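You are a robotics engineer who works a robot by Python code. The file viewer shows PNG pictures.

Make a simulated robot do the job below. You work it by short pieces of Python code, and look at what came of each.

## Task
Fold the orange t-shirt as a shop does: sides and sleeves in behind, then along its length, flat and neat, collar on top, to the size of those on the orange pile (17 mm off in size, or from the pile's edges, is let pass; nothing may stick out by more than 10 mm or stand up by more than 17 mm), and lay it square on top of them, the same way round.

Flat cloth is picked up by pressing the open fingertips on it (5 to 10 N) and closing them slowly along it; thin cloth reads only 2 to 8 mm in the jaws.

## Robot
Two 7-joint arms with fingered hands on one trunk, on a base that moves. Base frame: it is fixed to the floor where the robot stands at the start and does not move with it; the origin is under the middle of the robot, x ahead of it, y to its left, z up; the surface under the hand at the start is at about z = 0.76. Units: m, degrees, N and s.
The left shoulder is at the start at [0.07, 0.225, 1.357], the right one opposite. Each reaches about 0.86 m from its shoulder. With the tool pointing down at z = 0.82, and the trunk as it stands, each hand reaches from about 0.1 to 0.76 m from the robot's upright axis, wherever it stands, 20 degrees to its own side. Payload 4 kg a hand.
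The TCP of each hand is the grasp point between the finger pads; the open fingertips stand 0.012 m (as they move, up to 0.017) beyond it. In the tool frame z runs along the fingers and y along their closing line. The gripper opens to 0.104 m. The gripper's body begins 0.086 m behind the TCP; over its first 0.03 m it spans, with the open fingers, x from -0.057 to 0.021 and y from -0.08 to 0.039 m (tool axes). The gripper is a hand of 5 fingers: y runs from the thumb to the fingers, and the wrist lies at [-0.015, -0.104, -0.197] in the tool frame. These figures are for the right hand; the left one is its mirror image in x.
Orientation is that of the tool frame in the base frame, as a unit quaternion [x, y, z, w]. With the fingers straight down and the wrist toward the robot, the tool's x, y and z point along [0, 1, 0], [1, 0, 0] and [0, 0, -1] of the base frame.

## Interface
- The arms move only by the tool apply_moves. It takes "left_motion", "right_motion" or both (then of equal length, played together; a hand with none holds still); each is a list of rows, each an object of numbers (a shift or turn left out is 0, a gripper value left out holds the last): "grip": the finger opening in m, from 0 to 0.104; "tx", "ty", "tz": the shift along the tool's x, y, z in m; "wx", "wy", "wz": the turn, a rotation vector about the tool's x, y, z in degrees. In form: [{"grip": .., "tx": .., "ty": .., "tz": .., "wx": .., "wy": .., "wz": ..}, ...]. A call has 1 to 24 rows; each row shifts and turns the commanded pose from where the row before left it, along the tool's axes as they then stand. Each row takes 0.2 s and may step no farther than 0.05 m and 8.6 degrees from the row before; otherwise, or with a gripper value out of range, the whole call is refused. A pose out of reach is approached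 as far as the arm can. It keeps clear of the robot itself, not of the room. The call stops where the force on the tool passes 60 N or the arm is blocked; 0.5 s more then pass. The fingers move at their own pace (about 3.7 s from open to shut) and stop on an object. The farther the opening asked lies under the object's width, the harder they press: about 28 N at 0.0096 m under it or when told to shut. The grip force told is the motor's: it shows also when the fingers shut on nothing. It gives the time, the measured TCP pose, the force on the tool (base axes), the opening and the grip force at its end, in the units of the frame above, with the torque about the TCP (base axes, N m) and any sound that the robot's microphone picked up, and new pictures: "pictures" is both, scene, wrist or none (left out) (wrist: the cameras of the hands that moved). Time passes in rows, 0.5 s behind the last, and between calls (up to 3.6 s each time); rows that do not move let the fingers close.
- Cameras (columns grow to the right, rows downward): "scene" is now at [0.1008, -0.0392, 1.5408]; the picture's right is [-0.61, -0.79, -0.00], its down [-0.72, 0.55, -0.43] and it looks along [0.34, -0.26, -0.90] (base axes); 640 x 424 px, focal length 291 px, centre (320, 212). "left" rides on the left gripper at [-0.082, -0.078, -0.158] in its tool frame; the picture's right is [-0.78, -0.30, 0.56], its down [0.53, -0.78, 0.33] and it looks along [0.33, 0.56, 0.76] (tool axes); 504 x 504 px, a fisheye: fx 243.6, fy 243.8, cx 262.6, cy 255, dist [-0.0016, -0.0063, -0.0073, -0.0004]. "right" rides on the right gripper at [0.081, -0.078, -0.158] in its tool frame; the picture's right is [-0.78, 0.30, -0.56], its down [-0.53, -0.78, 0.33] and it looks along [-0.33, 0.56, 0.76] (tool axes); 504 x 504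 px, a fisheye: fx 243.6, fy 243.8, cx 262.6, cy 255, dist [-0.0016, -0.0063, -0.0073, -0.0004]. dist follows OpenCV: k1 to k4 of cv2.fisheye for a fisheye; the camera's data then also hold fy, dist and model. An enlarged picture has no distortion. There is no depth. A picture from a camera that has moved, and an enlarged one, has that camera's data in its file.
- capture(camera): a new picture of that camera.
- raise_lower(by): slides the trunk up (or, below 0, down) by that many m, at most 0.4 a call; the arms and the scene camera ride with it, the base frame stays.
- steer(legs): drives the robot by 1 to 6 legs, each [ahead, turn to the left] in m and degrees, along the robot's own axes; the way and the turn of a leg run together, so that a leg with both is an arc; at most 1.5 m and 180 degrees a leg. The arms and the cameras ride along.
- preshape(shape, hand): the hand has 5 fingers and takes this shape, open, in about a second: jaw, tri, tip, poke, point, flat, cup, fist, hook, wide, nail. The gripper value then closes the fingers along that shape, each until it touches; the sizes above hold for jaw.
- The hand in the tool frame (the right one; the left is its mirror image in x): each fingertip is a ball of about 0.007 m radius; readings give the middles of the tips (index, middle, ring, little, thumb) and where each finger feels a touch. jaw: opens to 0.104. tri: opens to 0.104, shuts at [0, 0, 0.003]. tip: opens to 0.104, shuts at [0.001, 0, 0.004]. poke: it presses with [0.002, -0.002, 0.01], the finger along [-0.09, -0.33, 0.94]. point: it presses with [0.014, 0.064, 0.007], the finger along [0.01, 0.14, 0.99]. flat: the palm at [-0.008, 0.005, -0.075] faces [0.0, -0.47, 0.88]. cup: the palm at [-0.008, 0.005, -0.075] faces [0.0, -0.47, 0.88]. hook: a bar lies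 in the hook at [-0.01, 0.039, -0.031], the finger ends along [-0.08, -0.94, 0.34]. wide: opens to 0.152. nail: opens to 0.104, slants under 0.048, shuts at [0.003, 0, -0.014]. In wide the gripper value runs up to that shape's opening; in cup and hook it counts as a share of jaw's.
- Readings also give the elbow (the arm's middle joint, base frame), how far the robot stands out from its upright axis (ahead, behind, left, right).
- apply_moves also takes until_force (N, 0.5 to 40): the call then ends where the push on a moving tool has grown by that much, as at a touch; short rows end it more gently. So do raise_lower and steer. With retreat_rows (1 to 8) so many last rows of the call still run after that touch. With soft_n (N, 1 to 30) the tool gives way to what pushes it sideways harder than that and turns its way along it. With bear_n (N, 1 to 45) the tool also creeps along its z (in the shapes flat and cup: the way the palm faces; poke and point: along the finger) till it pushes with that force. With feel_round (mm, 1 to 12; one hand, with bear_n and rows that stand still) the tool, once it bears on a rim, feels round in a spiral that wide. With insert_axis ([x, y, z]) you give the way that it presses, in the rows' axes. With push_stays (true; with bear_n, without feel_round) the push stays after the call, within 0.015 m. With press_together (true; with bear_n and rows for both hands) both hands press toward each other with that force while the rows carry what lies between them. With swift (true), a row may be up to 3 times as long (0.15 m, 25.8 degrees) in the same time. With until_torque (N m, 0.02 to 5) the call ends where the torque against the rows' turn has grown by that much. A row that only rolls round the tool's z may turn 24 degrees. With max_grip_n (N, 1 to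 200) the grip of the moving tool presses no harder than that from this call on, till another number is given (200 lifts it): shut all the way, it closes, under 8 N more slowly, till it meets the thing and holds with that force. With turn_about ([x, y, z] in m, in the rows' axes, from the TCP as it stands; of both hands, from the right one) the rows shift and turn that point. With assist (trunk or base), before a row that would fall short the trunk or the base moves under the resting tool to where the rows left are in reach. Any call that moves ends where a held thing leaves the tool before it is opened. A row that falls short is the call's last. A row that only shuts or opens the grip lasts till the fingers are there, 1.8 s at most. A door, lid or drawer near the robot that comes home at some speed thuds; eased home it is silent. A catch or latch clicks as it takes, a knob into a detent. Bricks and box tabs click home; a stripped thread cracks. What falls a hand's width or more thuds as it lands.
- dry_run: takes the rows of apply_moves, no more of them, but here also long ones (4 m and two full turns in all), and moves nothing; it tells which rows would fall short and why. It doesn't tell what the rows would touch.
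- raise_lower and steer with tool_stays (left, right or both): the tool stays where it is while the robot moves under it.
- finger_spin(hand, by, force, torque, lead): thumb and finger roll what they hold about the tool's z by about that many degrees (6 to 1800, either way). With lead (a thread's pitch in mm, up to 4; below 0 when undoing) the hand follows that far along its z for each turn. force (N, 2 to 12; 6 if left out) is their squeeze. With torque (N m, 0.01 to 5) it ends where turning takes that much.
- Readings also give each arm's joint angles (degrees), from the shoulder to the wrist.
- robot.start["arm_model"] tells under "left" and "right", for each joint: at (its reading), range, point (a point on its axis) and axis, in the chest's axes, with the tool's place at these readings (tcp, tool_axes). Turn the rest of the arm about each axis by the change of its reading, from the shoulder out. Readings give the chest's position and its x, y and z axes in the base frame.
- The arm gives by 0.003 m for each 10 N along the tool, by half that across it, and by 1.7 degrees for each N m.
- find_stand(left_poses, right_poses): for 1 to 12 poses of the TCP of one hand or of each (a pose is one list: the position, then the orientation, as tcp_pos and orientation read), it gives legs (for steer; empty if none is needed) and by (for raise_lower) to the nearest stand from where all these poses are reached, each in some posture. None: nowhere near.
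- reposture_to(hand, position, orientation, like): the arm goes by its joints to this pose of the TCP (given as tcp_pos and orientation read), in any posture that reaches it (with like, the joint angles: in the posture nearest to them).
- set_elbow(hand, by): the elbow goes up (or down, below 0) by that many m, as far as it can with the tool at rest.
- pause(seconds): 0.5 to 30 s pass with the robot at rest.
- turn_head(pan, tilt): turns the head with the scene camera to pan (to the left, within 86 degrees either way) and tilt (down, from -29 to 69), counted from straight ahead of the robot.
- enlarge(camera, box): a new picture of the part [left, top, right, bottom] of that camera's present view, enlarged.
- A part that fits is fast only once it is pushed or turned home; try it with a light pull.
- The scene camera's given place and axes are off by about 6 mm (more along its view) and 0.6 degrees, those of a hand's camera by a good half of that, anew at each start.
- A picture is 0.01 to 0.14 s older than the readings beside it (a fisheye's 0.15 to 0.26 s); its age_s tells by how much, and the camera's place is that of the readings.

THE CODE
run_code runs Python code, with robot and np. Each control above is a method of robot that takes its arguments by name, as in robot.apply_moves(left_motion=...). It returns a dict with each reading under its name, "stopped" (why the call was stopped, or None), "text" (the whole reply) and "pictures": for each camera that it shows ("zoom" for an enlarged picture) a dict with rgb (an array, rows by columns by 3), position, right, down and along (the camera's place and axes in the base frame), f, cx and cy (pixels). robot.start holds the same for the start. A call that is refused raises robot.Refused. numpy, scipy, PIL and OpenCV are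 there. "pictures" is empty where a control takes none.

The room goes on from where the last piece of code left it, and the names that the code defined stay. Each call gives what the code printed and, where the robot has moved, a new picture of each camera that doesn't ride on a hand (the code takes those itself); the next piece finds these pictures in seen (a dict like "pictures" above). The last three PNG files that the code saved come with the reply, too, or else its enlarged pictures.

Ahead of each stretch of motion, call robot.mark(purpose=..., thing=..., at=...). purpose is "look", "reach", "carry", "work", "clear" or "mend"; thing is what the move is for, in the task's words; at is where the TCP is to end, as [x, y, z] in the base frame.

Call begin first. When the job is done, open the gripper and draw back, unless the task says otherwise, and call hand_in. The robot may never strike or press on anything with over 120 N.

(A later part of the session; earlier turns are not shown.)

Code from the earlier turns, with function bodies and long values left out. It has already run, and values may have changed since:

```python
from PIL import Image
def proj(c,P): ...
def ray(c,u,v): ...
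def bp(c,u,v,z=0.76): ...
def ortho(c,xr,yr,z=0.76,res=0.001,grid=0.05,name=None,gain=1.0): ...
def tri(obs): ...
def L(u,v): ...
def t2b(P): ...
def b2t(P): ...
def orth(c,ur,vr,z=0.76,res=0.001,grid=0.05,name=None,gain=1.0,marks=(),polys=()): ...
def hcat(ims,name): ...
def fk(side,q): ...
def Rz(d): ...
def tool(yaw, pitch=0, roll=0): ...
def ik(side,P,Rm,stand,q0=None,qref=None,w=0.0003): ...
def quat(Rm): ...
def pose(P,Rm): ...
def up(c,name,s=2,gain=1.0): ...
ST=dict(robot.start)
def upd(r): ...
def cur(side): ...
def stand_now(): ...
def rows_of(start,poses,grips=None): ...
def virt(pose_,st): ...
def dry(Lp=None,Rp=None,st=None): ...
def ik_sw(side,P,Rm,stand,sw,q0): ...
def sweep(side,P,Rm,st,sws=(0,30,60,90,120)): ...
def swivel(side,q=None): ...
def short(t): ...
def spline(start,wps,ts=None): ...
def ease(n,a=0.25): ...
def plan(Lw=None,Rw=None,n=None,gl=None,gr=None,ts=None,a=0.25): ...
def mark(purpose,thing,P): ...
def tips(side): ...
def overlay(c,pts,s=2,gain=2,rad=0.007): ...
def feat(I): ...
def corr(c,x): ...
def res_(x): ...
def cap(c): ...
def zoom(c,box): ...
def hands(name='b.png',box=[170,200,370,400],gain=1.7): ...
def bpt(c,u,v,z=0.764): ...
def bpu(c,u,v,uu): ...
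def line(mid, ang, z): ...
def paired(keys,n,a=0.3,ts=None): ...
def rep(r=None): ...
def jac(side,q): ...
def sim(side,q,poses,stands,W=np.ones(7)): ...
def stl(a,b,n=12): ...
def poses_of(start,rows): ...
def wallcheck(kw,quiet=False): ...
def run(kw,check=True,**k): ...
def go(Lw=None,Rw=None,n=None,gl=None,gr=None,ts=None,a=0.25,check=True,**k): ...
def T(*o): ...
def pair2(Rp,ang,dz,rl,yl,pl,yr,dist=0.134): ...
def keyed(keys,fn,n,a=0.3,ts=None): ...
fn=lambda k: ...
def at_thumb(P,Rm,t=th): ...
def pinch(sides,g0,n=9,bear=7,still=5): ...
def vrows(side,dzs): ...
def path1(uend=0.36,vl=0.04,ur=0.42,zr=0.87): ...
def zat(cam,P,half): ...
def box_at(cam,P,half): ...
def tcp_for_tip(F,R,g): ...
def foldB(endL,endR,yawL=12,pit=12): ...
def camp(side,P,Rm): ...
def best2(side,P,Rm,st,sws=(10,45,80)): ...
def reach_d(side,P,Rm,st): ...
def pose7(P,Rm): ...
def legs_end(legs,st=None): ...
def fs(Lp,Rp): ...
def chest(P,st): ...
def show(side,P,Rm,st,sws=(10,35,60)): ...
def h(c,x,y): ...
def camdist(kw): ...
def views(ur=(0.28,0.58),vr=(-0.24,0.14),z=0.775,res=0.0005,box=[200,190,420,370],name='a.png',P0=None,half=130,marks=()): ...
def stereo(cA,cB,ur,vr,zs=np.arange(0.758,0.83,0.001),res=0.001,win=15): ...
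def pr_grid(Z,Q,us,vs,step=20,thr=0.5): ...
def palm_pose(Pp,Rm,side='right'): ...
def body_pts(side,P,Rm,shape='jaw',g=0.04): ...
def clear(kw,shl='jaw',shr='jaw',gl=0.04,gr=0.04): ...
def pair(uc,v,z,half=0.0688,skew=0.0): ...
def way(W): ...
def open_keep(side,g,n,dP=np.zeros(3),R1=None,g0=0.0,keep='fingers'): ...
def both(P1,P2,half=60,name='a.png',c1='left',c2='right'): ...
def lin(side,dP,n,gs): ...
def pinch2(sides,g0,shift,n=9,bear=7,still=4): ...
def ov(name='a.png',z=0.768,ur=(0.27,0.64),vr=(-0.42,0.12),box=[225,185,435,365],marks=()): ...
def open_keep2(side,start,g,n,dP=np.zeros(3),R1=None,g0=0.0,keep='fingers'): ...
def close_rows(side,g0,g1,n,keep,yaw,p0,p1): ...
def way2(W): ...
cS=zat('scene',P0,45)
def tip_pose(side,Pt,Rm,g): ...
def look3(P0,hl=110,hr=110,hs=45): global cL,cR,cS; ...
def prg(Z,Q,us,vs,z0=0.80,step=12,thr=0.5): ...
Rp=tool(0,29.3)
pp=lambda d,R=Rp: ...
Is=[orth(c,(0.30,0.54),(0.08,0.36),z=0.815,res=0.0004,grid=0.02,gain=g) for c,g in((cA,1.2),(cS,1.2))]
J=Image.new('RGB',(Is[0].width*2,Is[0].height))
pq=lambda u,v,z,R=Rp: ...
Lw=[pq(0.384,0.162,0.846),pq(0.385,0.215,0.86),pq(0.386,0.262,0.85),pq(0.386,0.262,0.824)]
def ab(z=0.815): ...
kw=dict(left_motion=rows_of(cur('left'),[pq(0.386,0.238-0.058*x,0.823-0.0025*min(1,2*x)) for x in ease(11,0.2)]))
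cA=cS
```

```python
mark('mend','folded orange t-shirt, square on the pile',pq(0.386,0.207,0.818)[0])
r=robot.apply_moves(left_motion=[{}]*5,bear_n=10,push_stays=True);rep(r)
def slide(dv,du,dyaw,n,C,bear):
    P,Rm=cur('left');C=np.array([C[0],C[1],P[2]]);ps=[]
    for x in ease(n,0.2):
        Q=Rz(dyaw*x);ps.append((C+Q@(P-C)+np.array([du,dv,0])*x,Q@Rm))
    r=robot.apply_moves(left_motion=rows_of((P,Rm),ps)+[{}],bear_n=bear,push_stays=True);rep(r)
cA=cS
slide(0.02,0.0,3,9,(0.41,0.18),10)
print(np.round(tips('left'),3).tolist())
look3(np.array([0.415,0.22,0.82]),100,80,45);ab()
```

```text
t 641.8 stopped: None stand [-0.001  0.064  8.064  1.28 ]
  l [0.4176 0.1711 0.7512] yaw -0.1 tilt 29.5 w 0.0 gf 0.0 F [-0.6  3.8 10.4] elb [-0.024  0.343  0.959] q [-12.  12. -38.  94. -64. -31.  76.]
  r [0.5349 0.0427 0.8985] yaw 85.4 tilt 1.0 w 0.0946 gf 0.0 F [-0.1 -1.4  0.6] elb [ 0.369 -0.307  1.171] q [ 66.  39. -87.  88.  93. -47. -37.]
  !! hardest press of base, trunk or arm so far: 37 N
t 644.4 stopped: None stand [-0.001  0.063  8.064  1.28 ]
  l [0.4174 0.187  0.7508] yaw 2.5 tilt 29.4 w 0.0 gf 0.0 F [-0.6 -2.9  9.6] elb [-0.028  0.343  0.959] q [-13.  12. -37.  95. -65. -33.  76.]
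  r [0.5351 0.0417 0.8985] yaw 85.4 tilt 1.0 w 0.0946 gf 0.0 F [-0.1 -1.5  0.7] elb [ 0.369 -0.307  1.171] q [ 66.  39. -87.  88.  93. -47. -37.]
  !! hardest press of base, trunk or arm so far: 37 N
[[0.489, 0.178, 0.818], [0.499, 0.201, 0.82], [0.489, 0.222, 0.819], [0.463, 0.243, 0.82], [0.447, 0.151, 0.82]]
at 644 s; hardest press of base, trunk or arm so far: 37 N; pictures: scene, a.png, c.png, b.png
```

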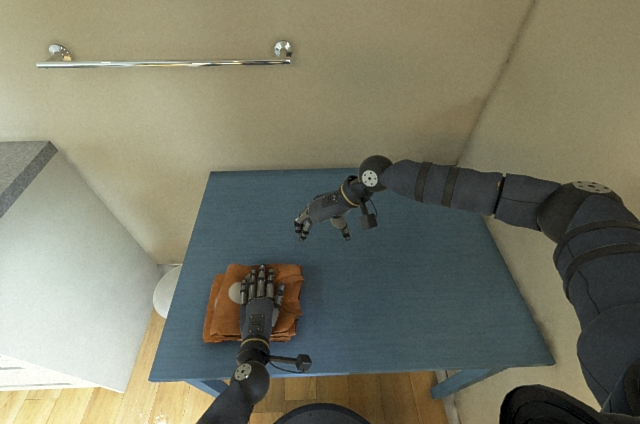

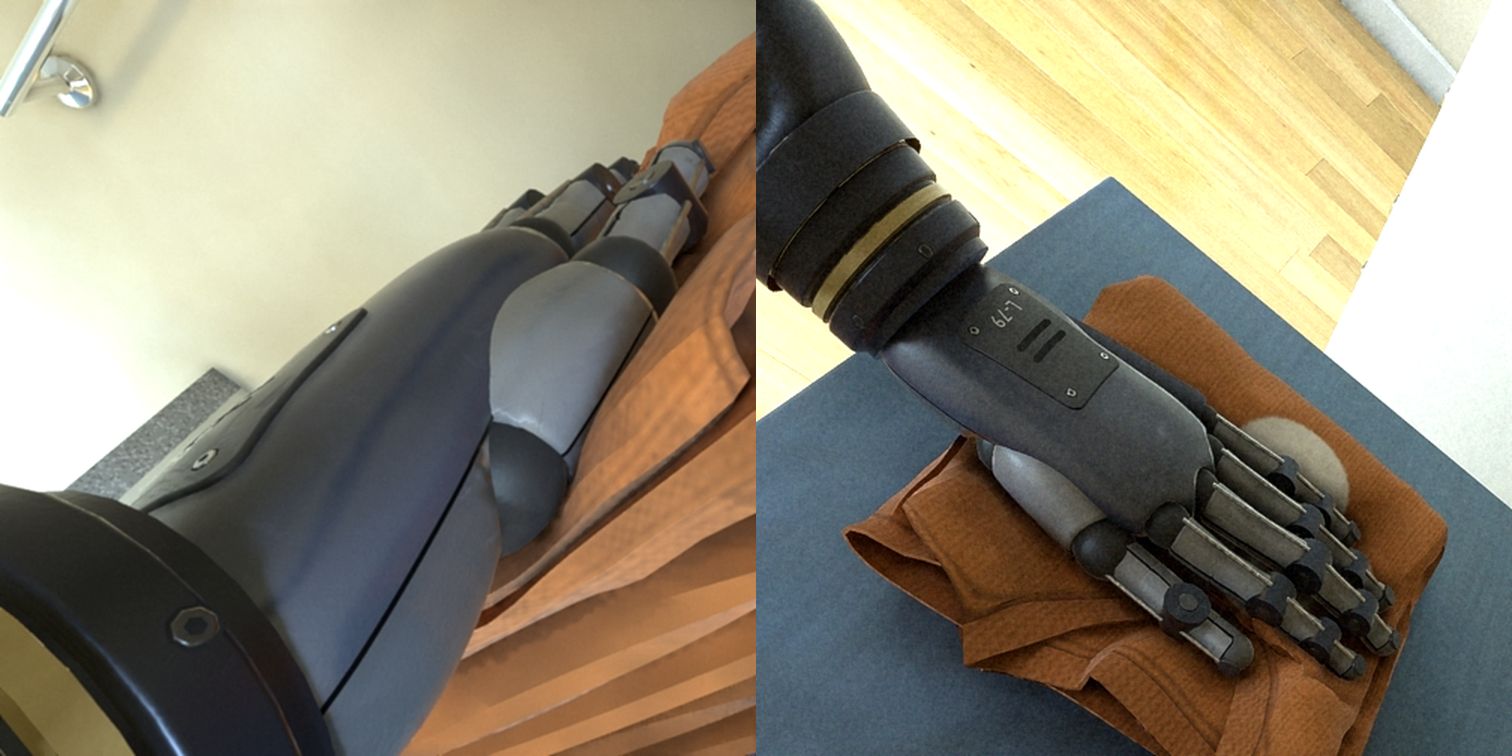

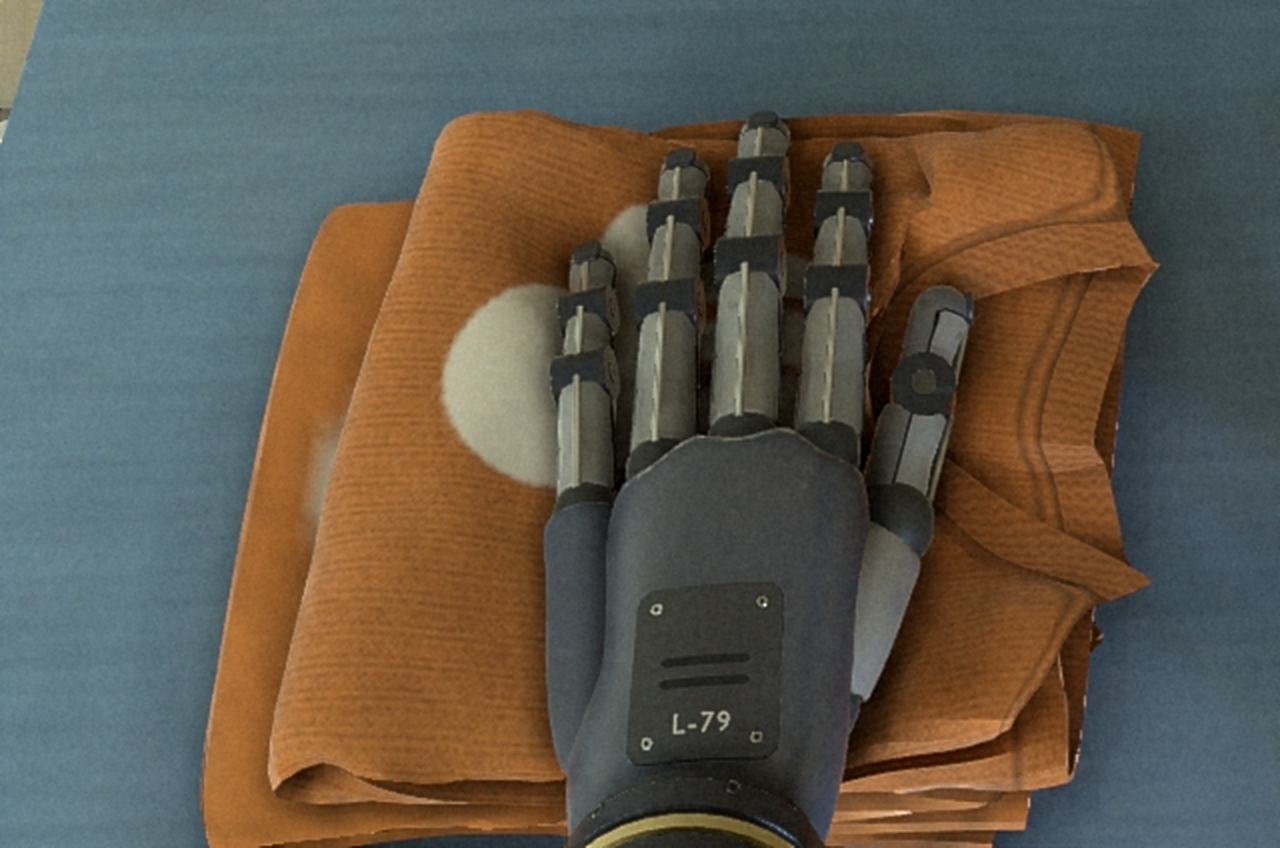

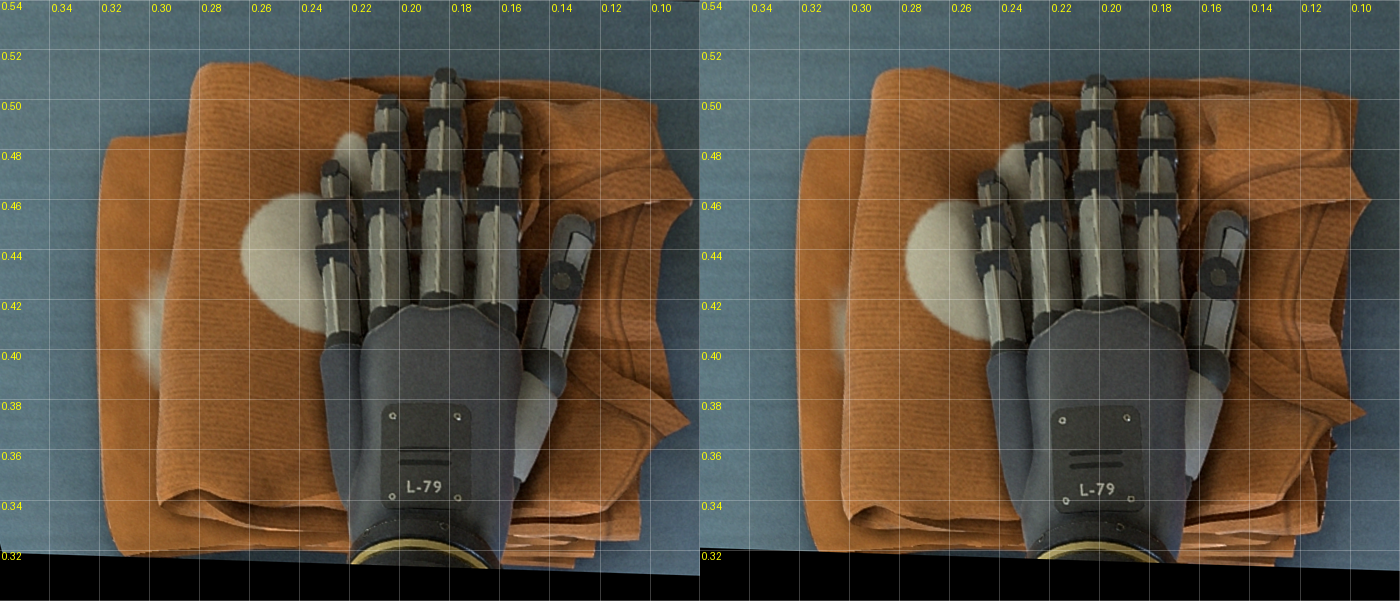

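```python
c=cap('scene')
def ray_z(c,x,y,z):
    d=np.array(c['along'])+np.array(c['right'])*(x-c['cx'])/c['f']+np.array(c['down'])*(y-c['cy'])/c['f'];p=np.array(c['position']);return b2t(p+d*(z-p[2])/d[2])
print('cabinet foot',np.round(ray_z(c,125,390,0.0),2),'top corner if z=0.9',np.round(ray_z(c,52,143,0.9),2),np.round(ray_z(c,0,205,0.9),2))
gR=0.096;RRd=tool(90,-12)
Lw=[pq(0.384,0.20,0.85,tool(2,29)),pq(0.35,0.30,0.925,tool(1,22)),(np.array([0.37,0.41,0.90]),tool(0,12)),(np.array([0.37,0.41,0.90]),tool(0,12))]
PR,RR=cur('right')
Rw=[(PR+np.array([-0.002,0.005,0]),RR),(np.array([0.50,0.10,0.90]),tool(88,-6)),tip_pose('right',[0.468,0.247,0.87],RRd,gR),tip_pose('right',[0.468,0.248,0.819],RRd,gR)]
kw=plan(Lw,Rw,ts=[0,0.14,0.45,0.74,1]);print(len(kw['left_motion']),clear(kw,shl='flat',gr=gR));print(robot.dry_run(**kw)['text'][:100]);wallcheck(kw)
ps=poses_of(cur('left'),kw['left_motion']);q,el=sim('left',ST['left_joint angles'],ps,[stand_now()]*len(ps));print(np.round(q),np.round(el[-1],3))
```

```text
cabinet foot [0.37 0.92 0.  ] top corner if z=0.9 [0.93 0.92 0.9 ] [0.66 0.91 0.9 ]
17 [0.102 0.098 0.092 0.085 0.085 0.086 0.09  0.088 0.083 0.081 0.083 0.086 0.091 0.099 0.106 0.111 0.112]
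every row is in reach
left fingertips at the last pose, as now bent (base frame): [[0.569, 0.224, 0.
  pred elbow min v -0.307 z 1.142, wrist min v -0.060 [ 66.  11. -97.  76.  76. -50. -16.]
[-16.  68. -21. 129.   8. -43.  58.] [-0.024  0.592  1.148]
at 644 s; hardest press of base, trunk or arm so far: 37 N; pictures: scene
```

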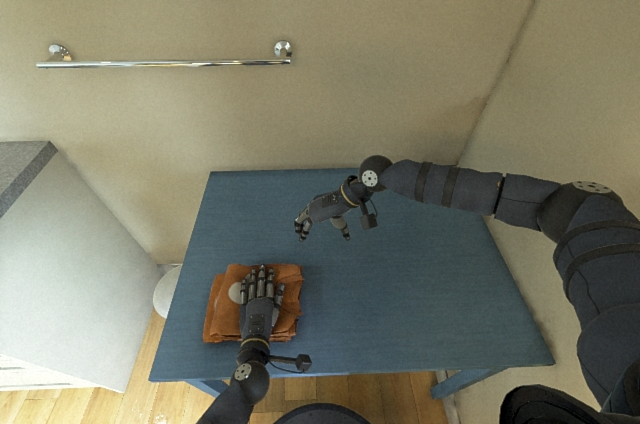

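```python
import inspect
print(list(kw.keys()), len(kw.get('left_motion',[])))
look3([0.415,0.22,0.82],100,80,45)
```

```text
['left_motion', 'right_motion'] 17
at 644 s; hardest press of base, trunk or arm so far: 37 N; pictures: a.png, c.png
```

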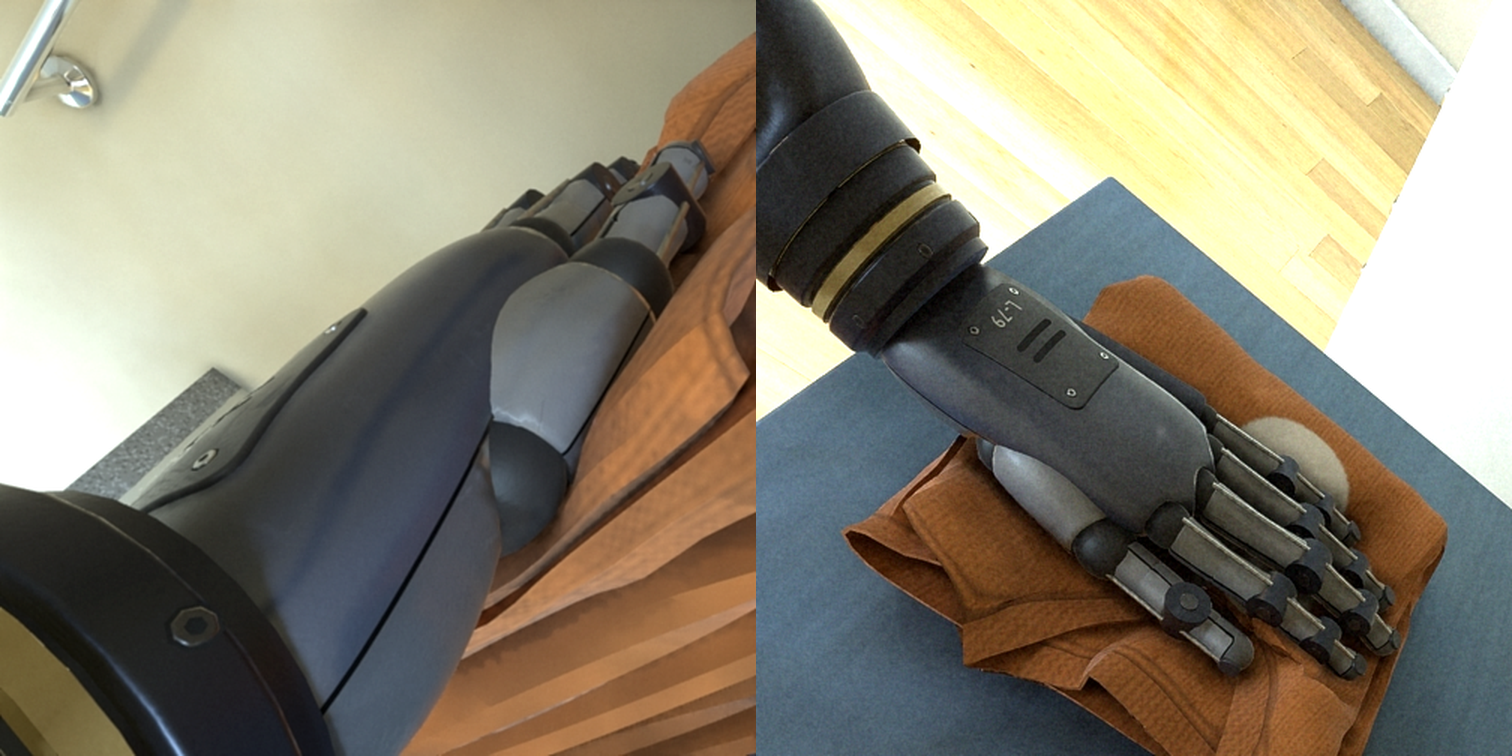

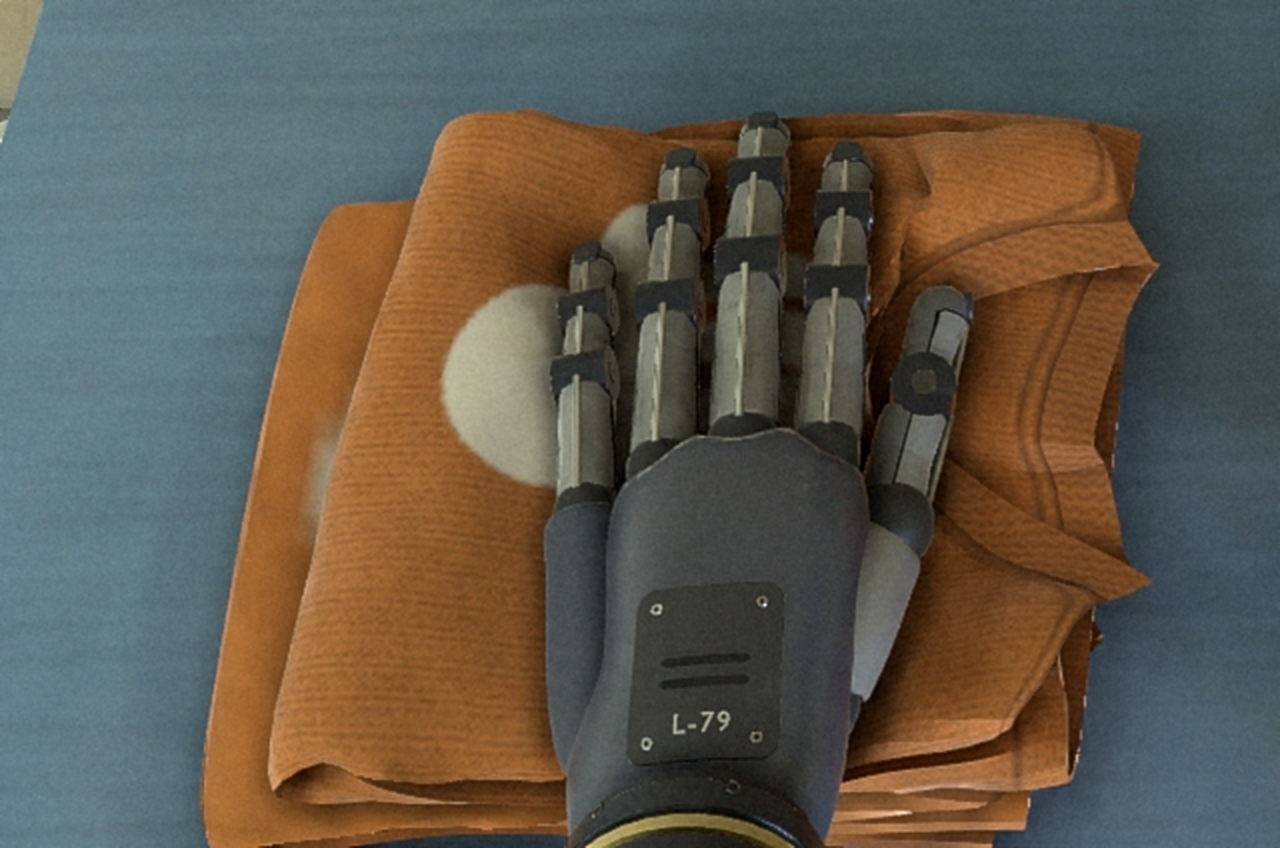

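```python
pr=poses_of(cur('right'),kw['right_motion']);pl=poses_of(cur('left'),kw['left_motion'])
print(np.round([p[0] for p in pr],3)); print(np.round([p[0] for p in pl],3)); print([r.get('grip') for r in kw['right_motion']])
print(clear(kw,'flat','jaw',0.04,0.095))
cA=cS
mark('mend','orange t-shirt',pr[-1][0])
r=run(kw)
print(np.round(tips('right'),3))
look3([0.415,0.22,0.82],100,80,45)
```

```text
[[0.535 0.042 0.898]
 [0.535 0.042 0.898]
 [0.534 0.044 0.898]
 [0.533 0.047 0.899]
 [0.528 0.055 0.899]
 [0.519 0.068 0.899]
 [0.508 0.085 0.9  ]
 [0.499 0.103 0.9  ]
 [0.488 0.131 0.898]
 [0.477 0.164 0.894]
 [0.469 0.189 0.889]
 [0.468 0.194 0.882]
 [0.468 0.195 0.869]
 [0.468 0.195 0.855]
 [0.468 0.195 0.844]
 [0.468 0.195 0.837]
 [0.468 0.195 0.834]]
[[0.417 0.187 0.753]
 [0.417 0.188 0.759]
 [0.417 0.19  0.769]
 [0.416 0.194 0.784]
 [0.408 0.209 0.802]
 [0.393 0.235 0.821]
 [0.38  0.266 0.84 ]
 [0.373 0.296 0.856]
 [0.372 0.334 0.872]
 [0.371 0.375 0.888]
 [0.37  0.405 0.898]
 [0.37  0.41  0.9  ]
 [0.37  0.41  0.9  ]
 [0.37  0.41  0.9  ]
 [0.37  0.41  0.9  ]
 [0.37  0.41  0.9  ]
 [0.37  0.41  0.9  ]]
[None, None, None, None, None, None, None, None, None, None, None, None, None, None, None, None, None]
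[0.102 0.098 0.093 0.086 0.086 0.087 0.09  0.089 0.083 0.081 0.083 0.086 0.092 0.099 0.106 0.111 0.112]
  pred elbow min v -0.307 z 1.142, wrist min v -0.060 [ 66.  11. -97.  76.  76. -50. -16.]
t 648.2 stopped: None stand [-0.001  0.064  8.064  1.281]
  l [0.3699 0.4159 0.8945] yaw 0.4 tilt 12.0 w 0.0 gf 0.1 F [0.1 1.7 1.8] elb [-0.021  0.595  1.154] q [-15.  69. -22. 128.   6. -42.  61.]
  r [0.469  0.1963 0.8354] yaw 89.9 tilt 11.9 w 0.0946 gf 0.0 F [-0.8  0.5  3. ] elb [ 0.399 -0.15   1.14 ] q [ 65.  11. -96.  76.  75. -50. -16.]
  !! hardest press of base, trunk or arm so far: 37 N
[[0.464 0.248 0.821]
 [0.48  0.251 0.82 ]
 [0.496 0.251 0.822]
 [0.513 0.254 0.842]
 [0.469 0.141 0.844]]
at 648 s; hardest press of base, trunk or arm so far: 37 N; pictures: scene, a.png, c.png
```

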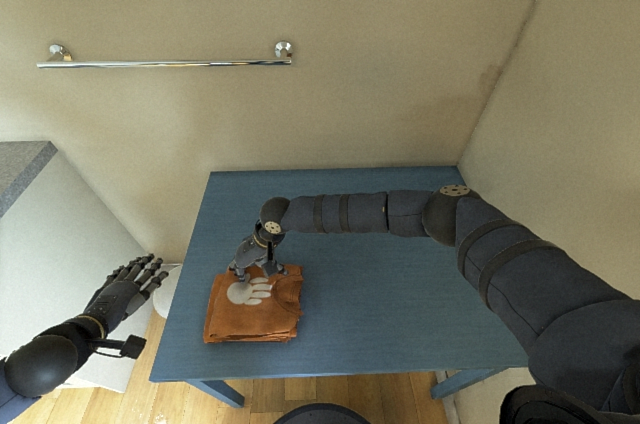

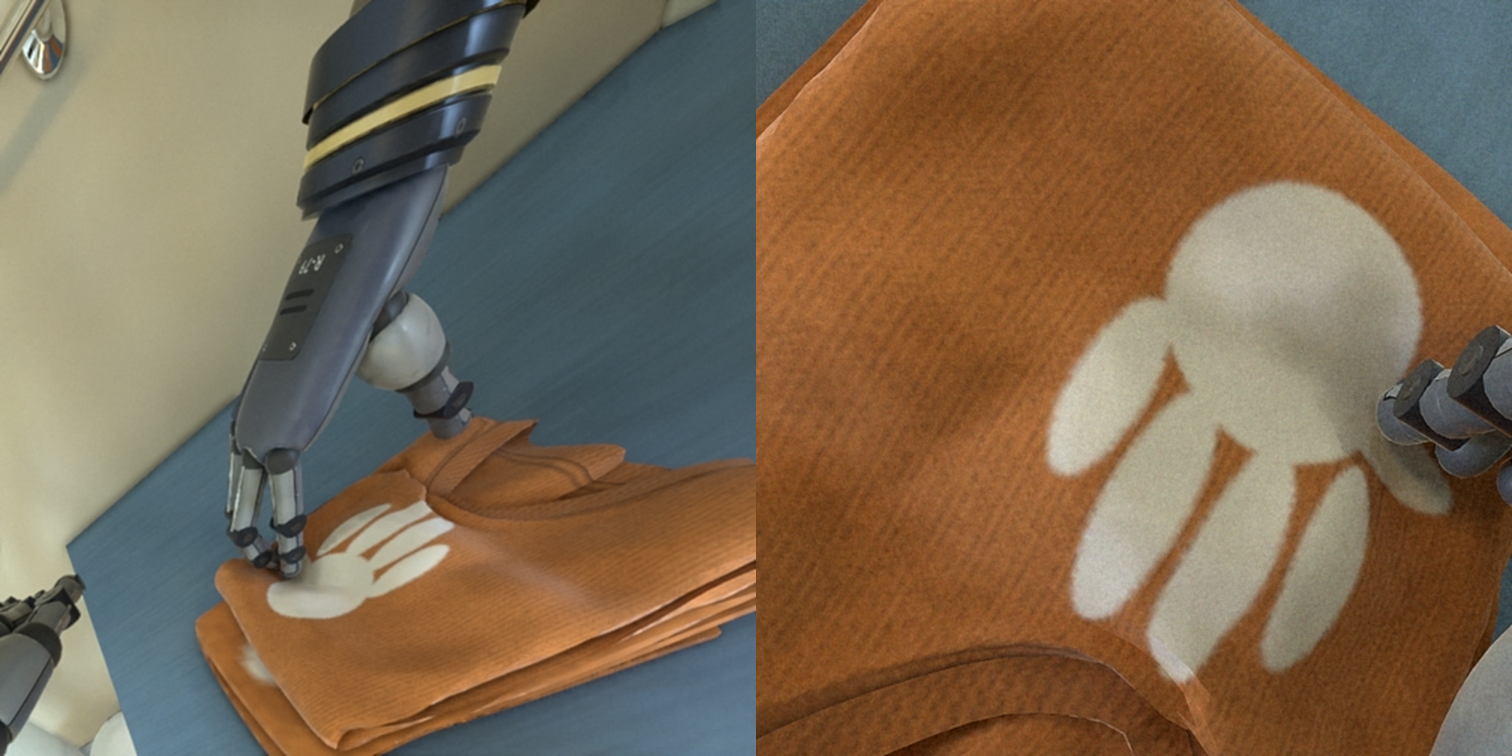

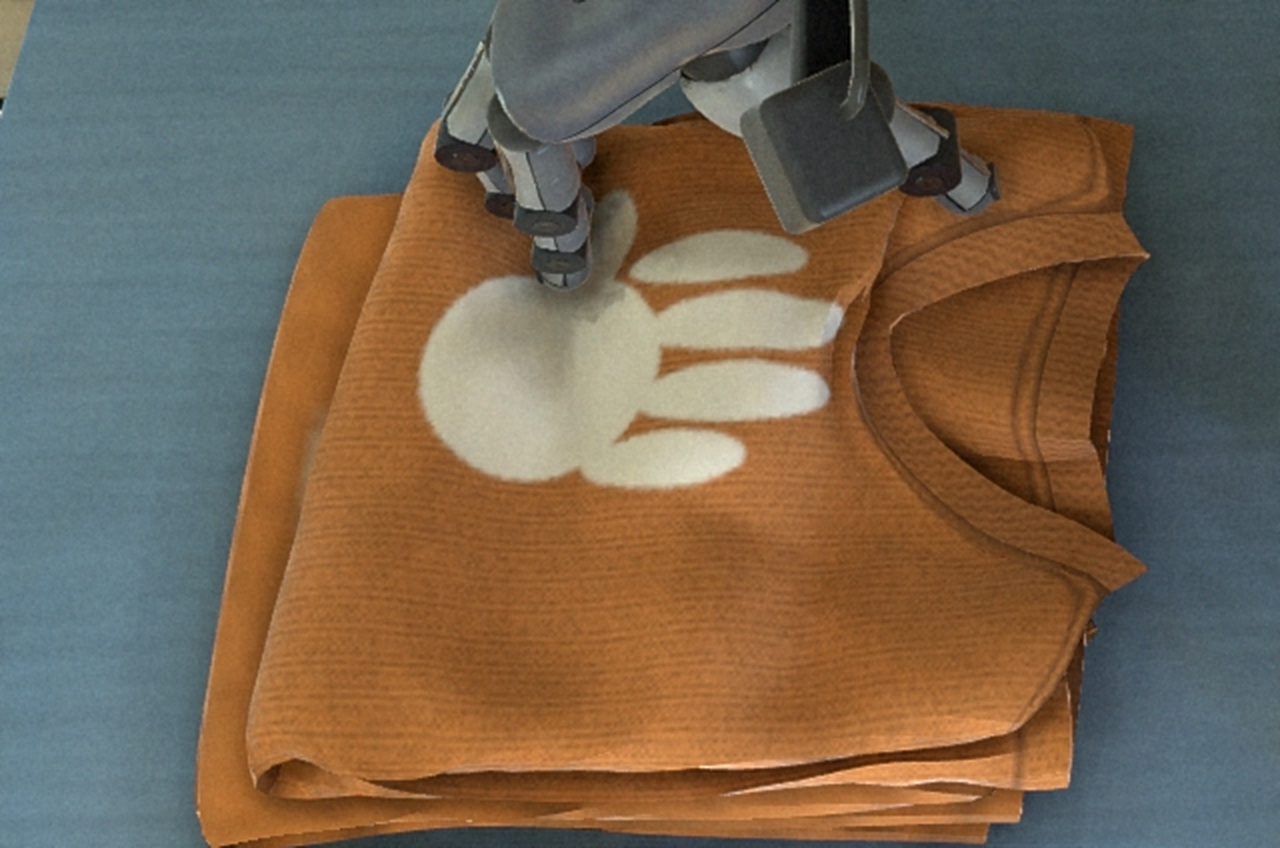

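```python
cA=cS
def slideR(dv,du,dyaw,n,C,bear,pre=0):
    P,Rm=cur('right');C=np.array([C[0],C[1],P[2]]);ps=[]
    for x in ease(n,0.2):
        Q=Rz(dyaw*x);ps.append((C+Q@(P-C)+np.array([du,dv,0])*x,Q@Rm))
    r=robot.apply_moves(right_motion=[{}]*pre+rows_of((P,Rm),ps)+[{}],bear_n=bear,push_stays=True);rep(r)
    print(np.round(tips('right'),3))
mark('mend','orange t-shirt',cur('right')[0]+np.array([0,0.03,-0.003]))
slideR(0.012,0,0,6,(0.48,0.25),8,pre=4)
look3([0.415,0.22,0.82],100,80,45);ab(0.815)
```

```text
t 650.9 stopped: None stand [-0.002  0.063  8.053  1.281]
  l [0.3693 0.4149 0.8951] yaw 0.3 tilt 12.1 w 0.0 gf 0.1 F [0.  1.7 1.9] elb [-0.021  0.595  1.154] q [-15.  69. -22. 128.   6. -42.  61.]
  r [0.4694 0.2062 0.8316] yaw 89.9 tilt 11.3 w 0.0944 gf 0.0 F [-0.6 -7.2  9.8] elb [ 0.397 -0.141  1.136] q [ 64.   9. -95.  73.  75. -49. -17.]
  !! hardest press of base, trunk or arm so far: 37 N
[[0.464 0.262 0.817]
 [0.48  0.259 0.817]
 [0.496 0.261 0.819]
 [0.513 0.264 0.839]
 [0.47  0.15  0.84 ]]
at 651 s; hardest press of base, trunk or arm so far: 37 N; pictures: scene, a.png, c.png, b.png
```

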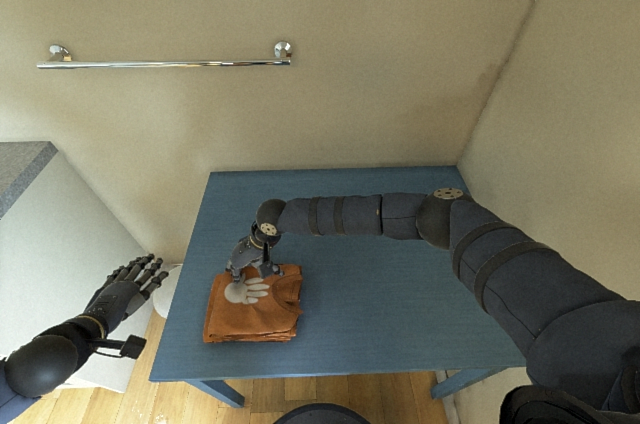

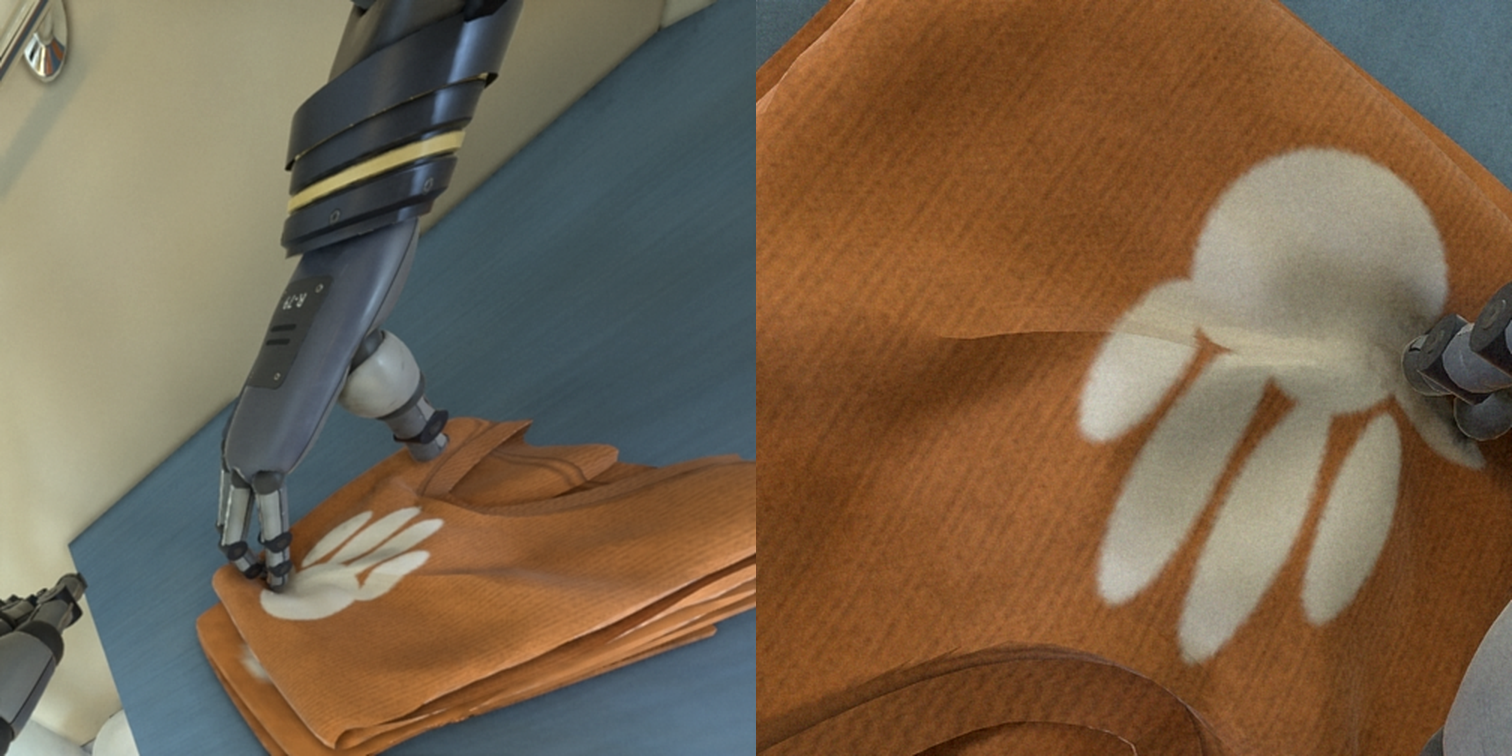

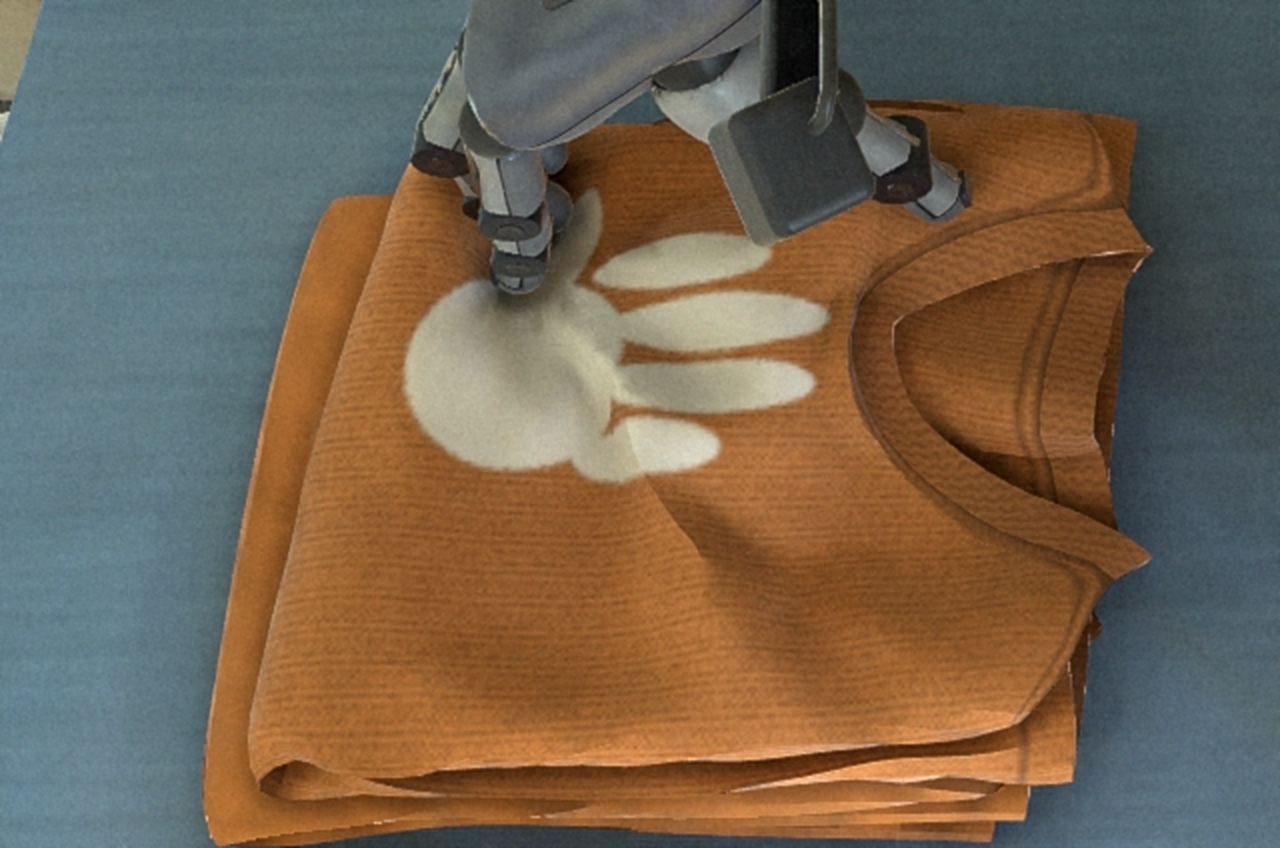

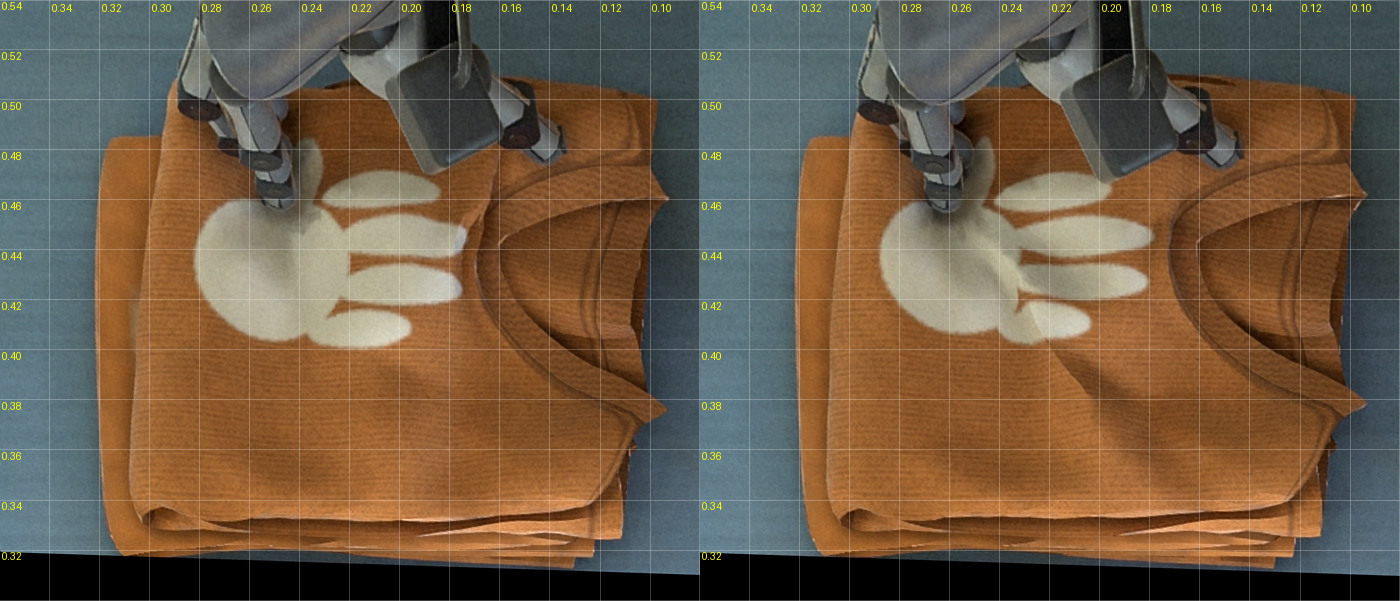

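```python
cA=cS
slideR(0.012,-0.002,0,6,(0.48,0.26),8)
look3([0.415,0.22,0.82],100,80,45);ab(0.815)
```

```text
t 656.5 stopped: None stand [-0.002  0.063  8.059  1.281]
  l [0.3693 0.4149 0.8951] yaw 0.3 tilt 12.0 w 0.0 gf 0.0 F [0.1 1.6 1.9] elb [-0.021  0.595  1.154] q [-15.  69. -22. 128.   6. -42.  61.]
  r [0.4686 0.2172 0.8312] yaw 89.7 tilt 11.1 w 0.0955 gf 0.0 F [ 0.6 -6.4  9.9] elb [ 0.396 -0.131  1.135] q [ 64.   8. -95.  72.  74. -50. -17.]
  !! hardest press of base, trunk or arm so far: 37 N
[[0.463 0.275 0.816]
 [0.48  0.271 0.817]
 [0.495 0.272 0.819]
 [0.512 0.275 0.839]
 [0.468 0.162 0.84 ]]
at 657 s; hardest press of base, trunk or arm so far: 37 N; pictures: scene, a.png, c.png, b.png
```

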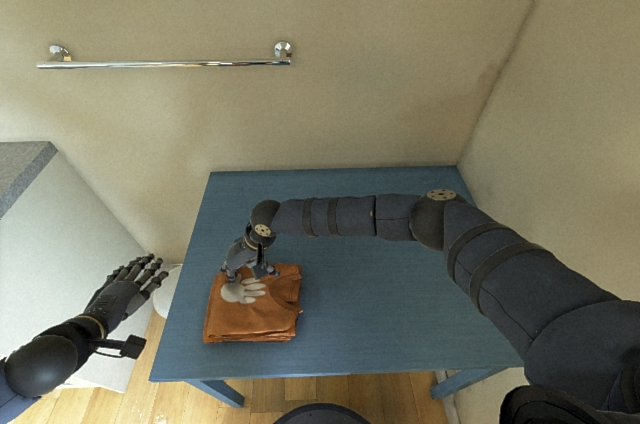

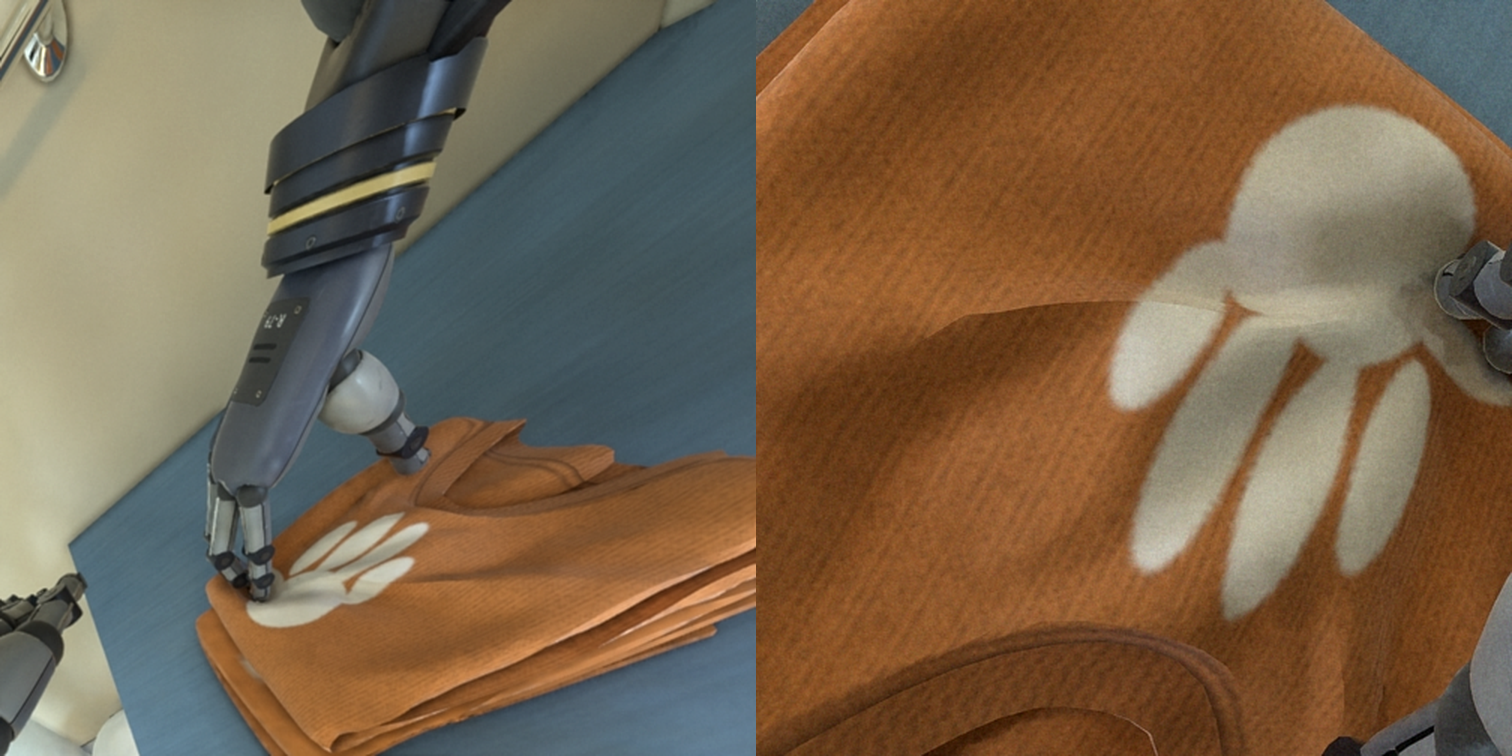

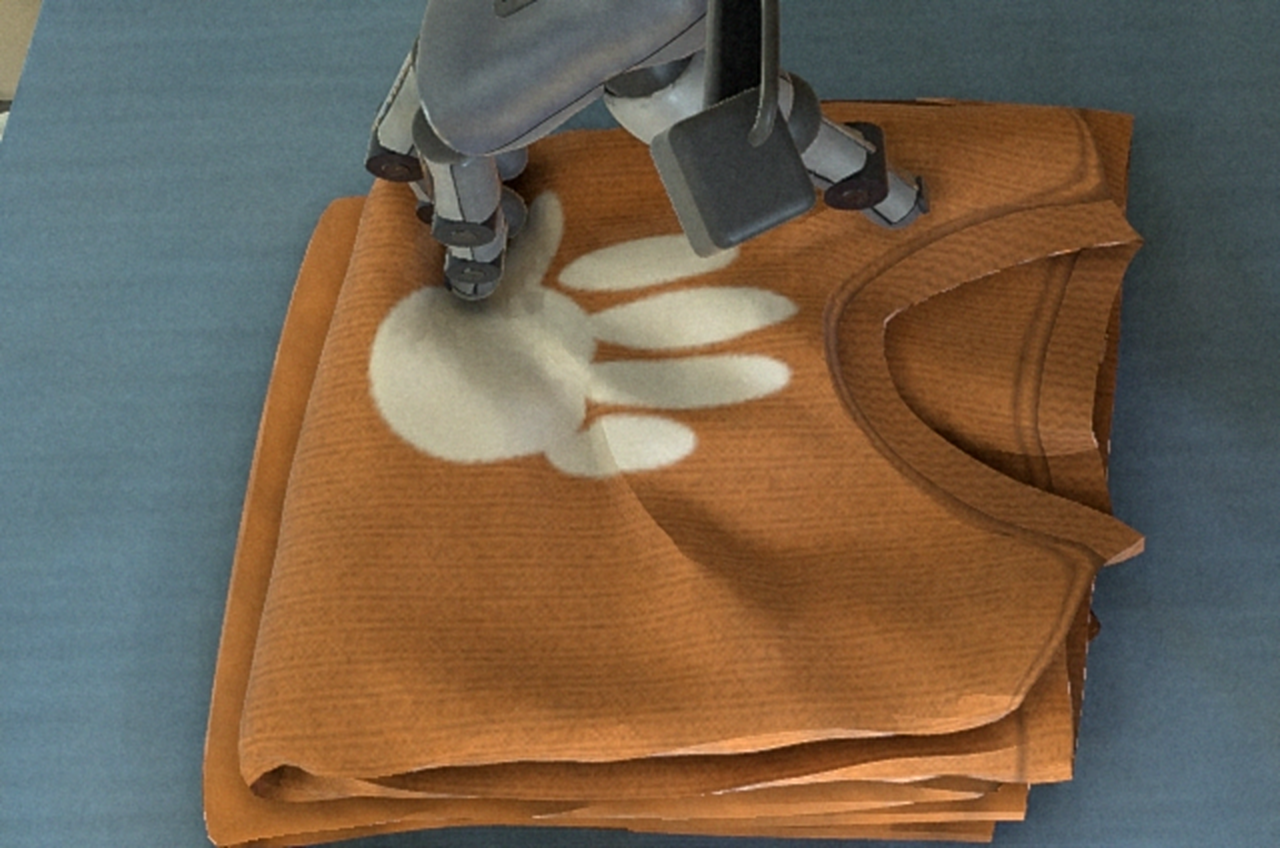

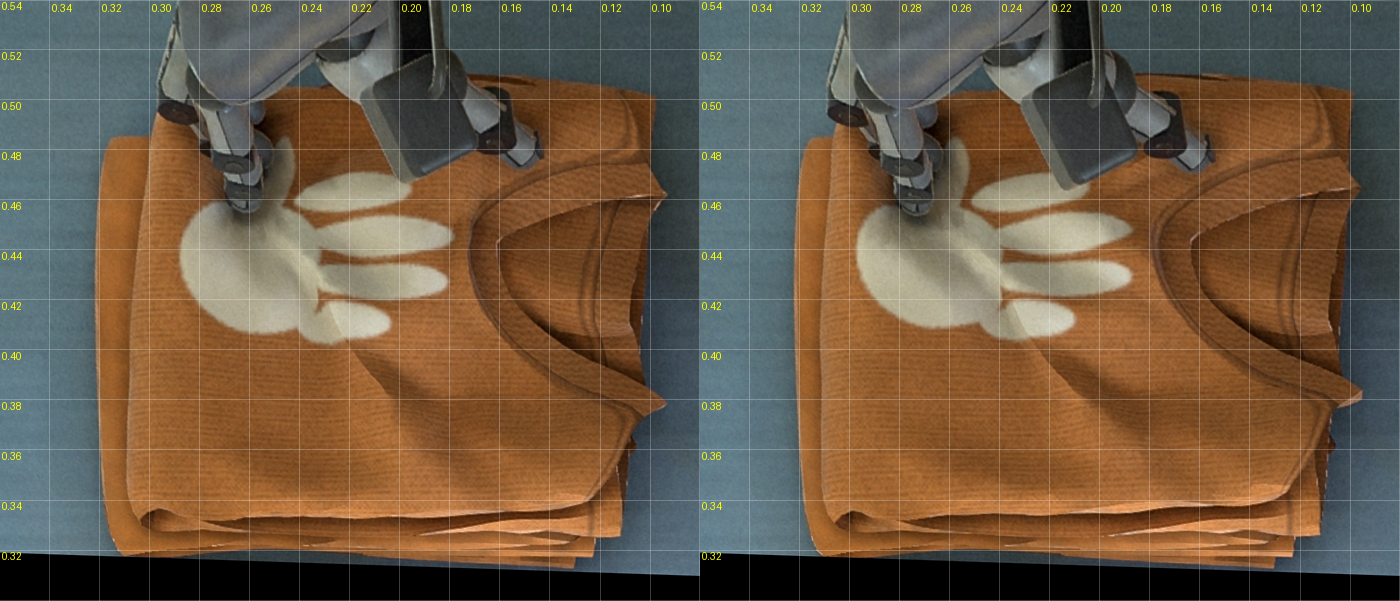

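```python
cA=cS
slideR(0.010,-0.003,0,6,(0.48,0.27),9)
look3([0.415,0.22,0.82],100,80,45);ab(0.815)
```

```text
t 659.9 stopped: None stand [-0.002  0.062  8.059  1.281]
  l [0.3694 0.4148 0.8951] yaw 0.3 tilt 12.0 w 0.0 gf 0.0 F [0.1 1.6 1.8] elb [-0.021  0.595  1.154] q [-15.  69. -22. 128.   6. -42.  61.]
  r [0.4655 0.227  0.8308] yaw 89.5 tilt 11.1 w 0.0952 gf 0.1 F [ 0.3 -7.2 11. ] elb [ 0.394 -0.122  1.133] q [ 64.   6. -95.  71.  74. -50. -16.]
  !! hardest press of base, trunk or arm so far: 37 N
[[0.46  0.285 0.815]
 [0.477 0.281 0.816]
 [0.493 0.282 0.819]
 [0.509 0.284 0.838]
 [0.465 0.172 0.84 ]]
at 660 s; hardest press of base, trunk or arm so far: 37 N; pictures: scene, a.png, c.png, b.png
```

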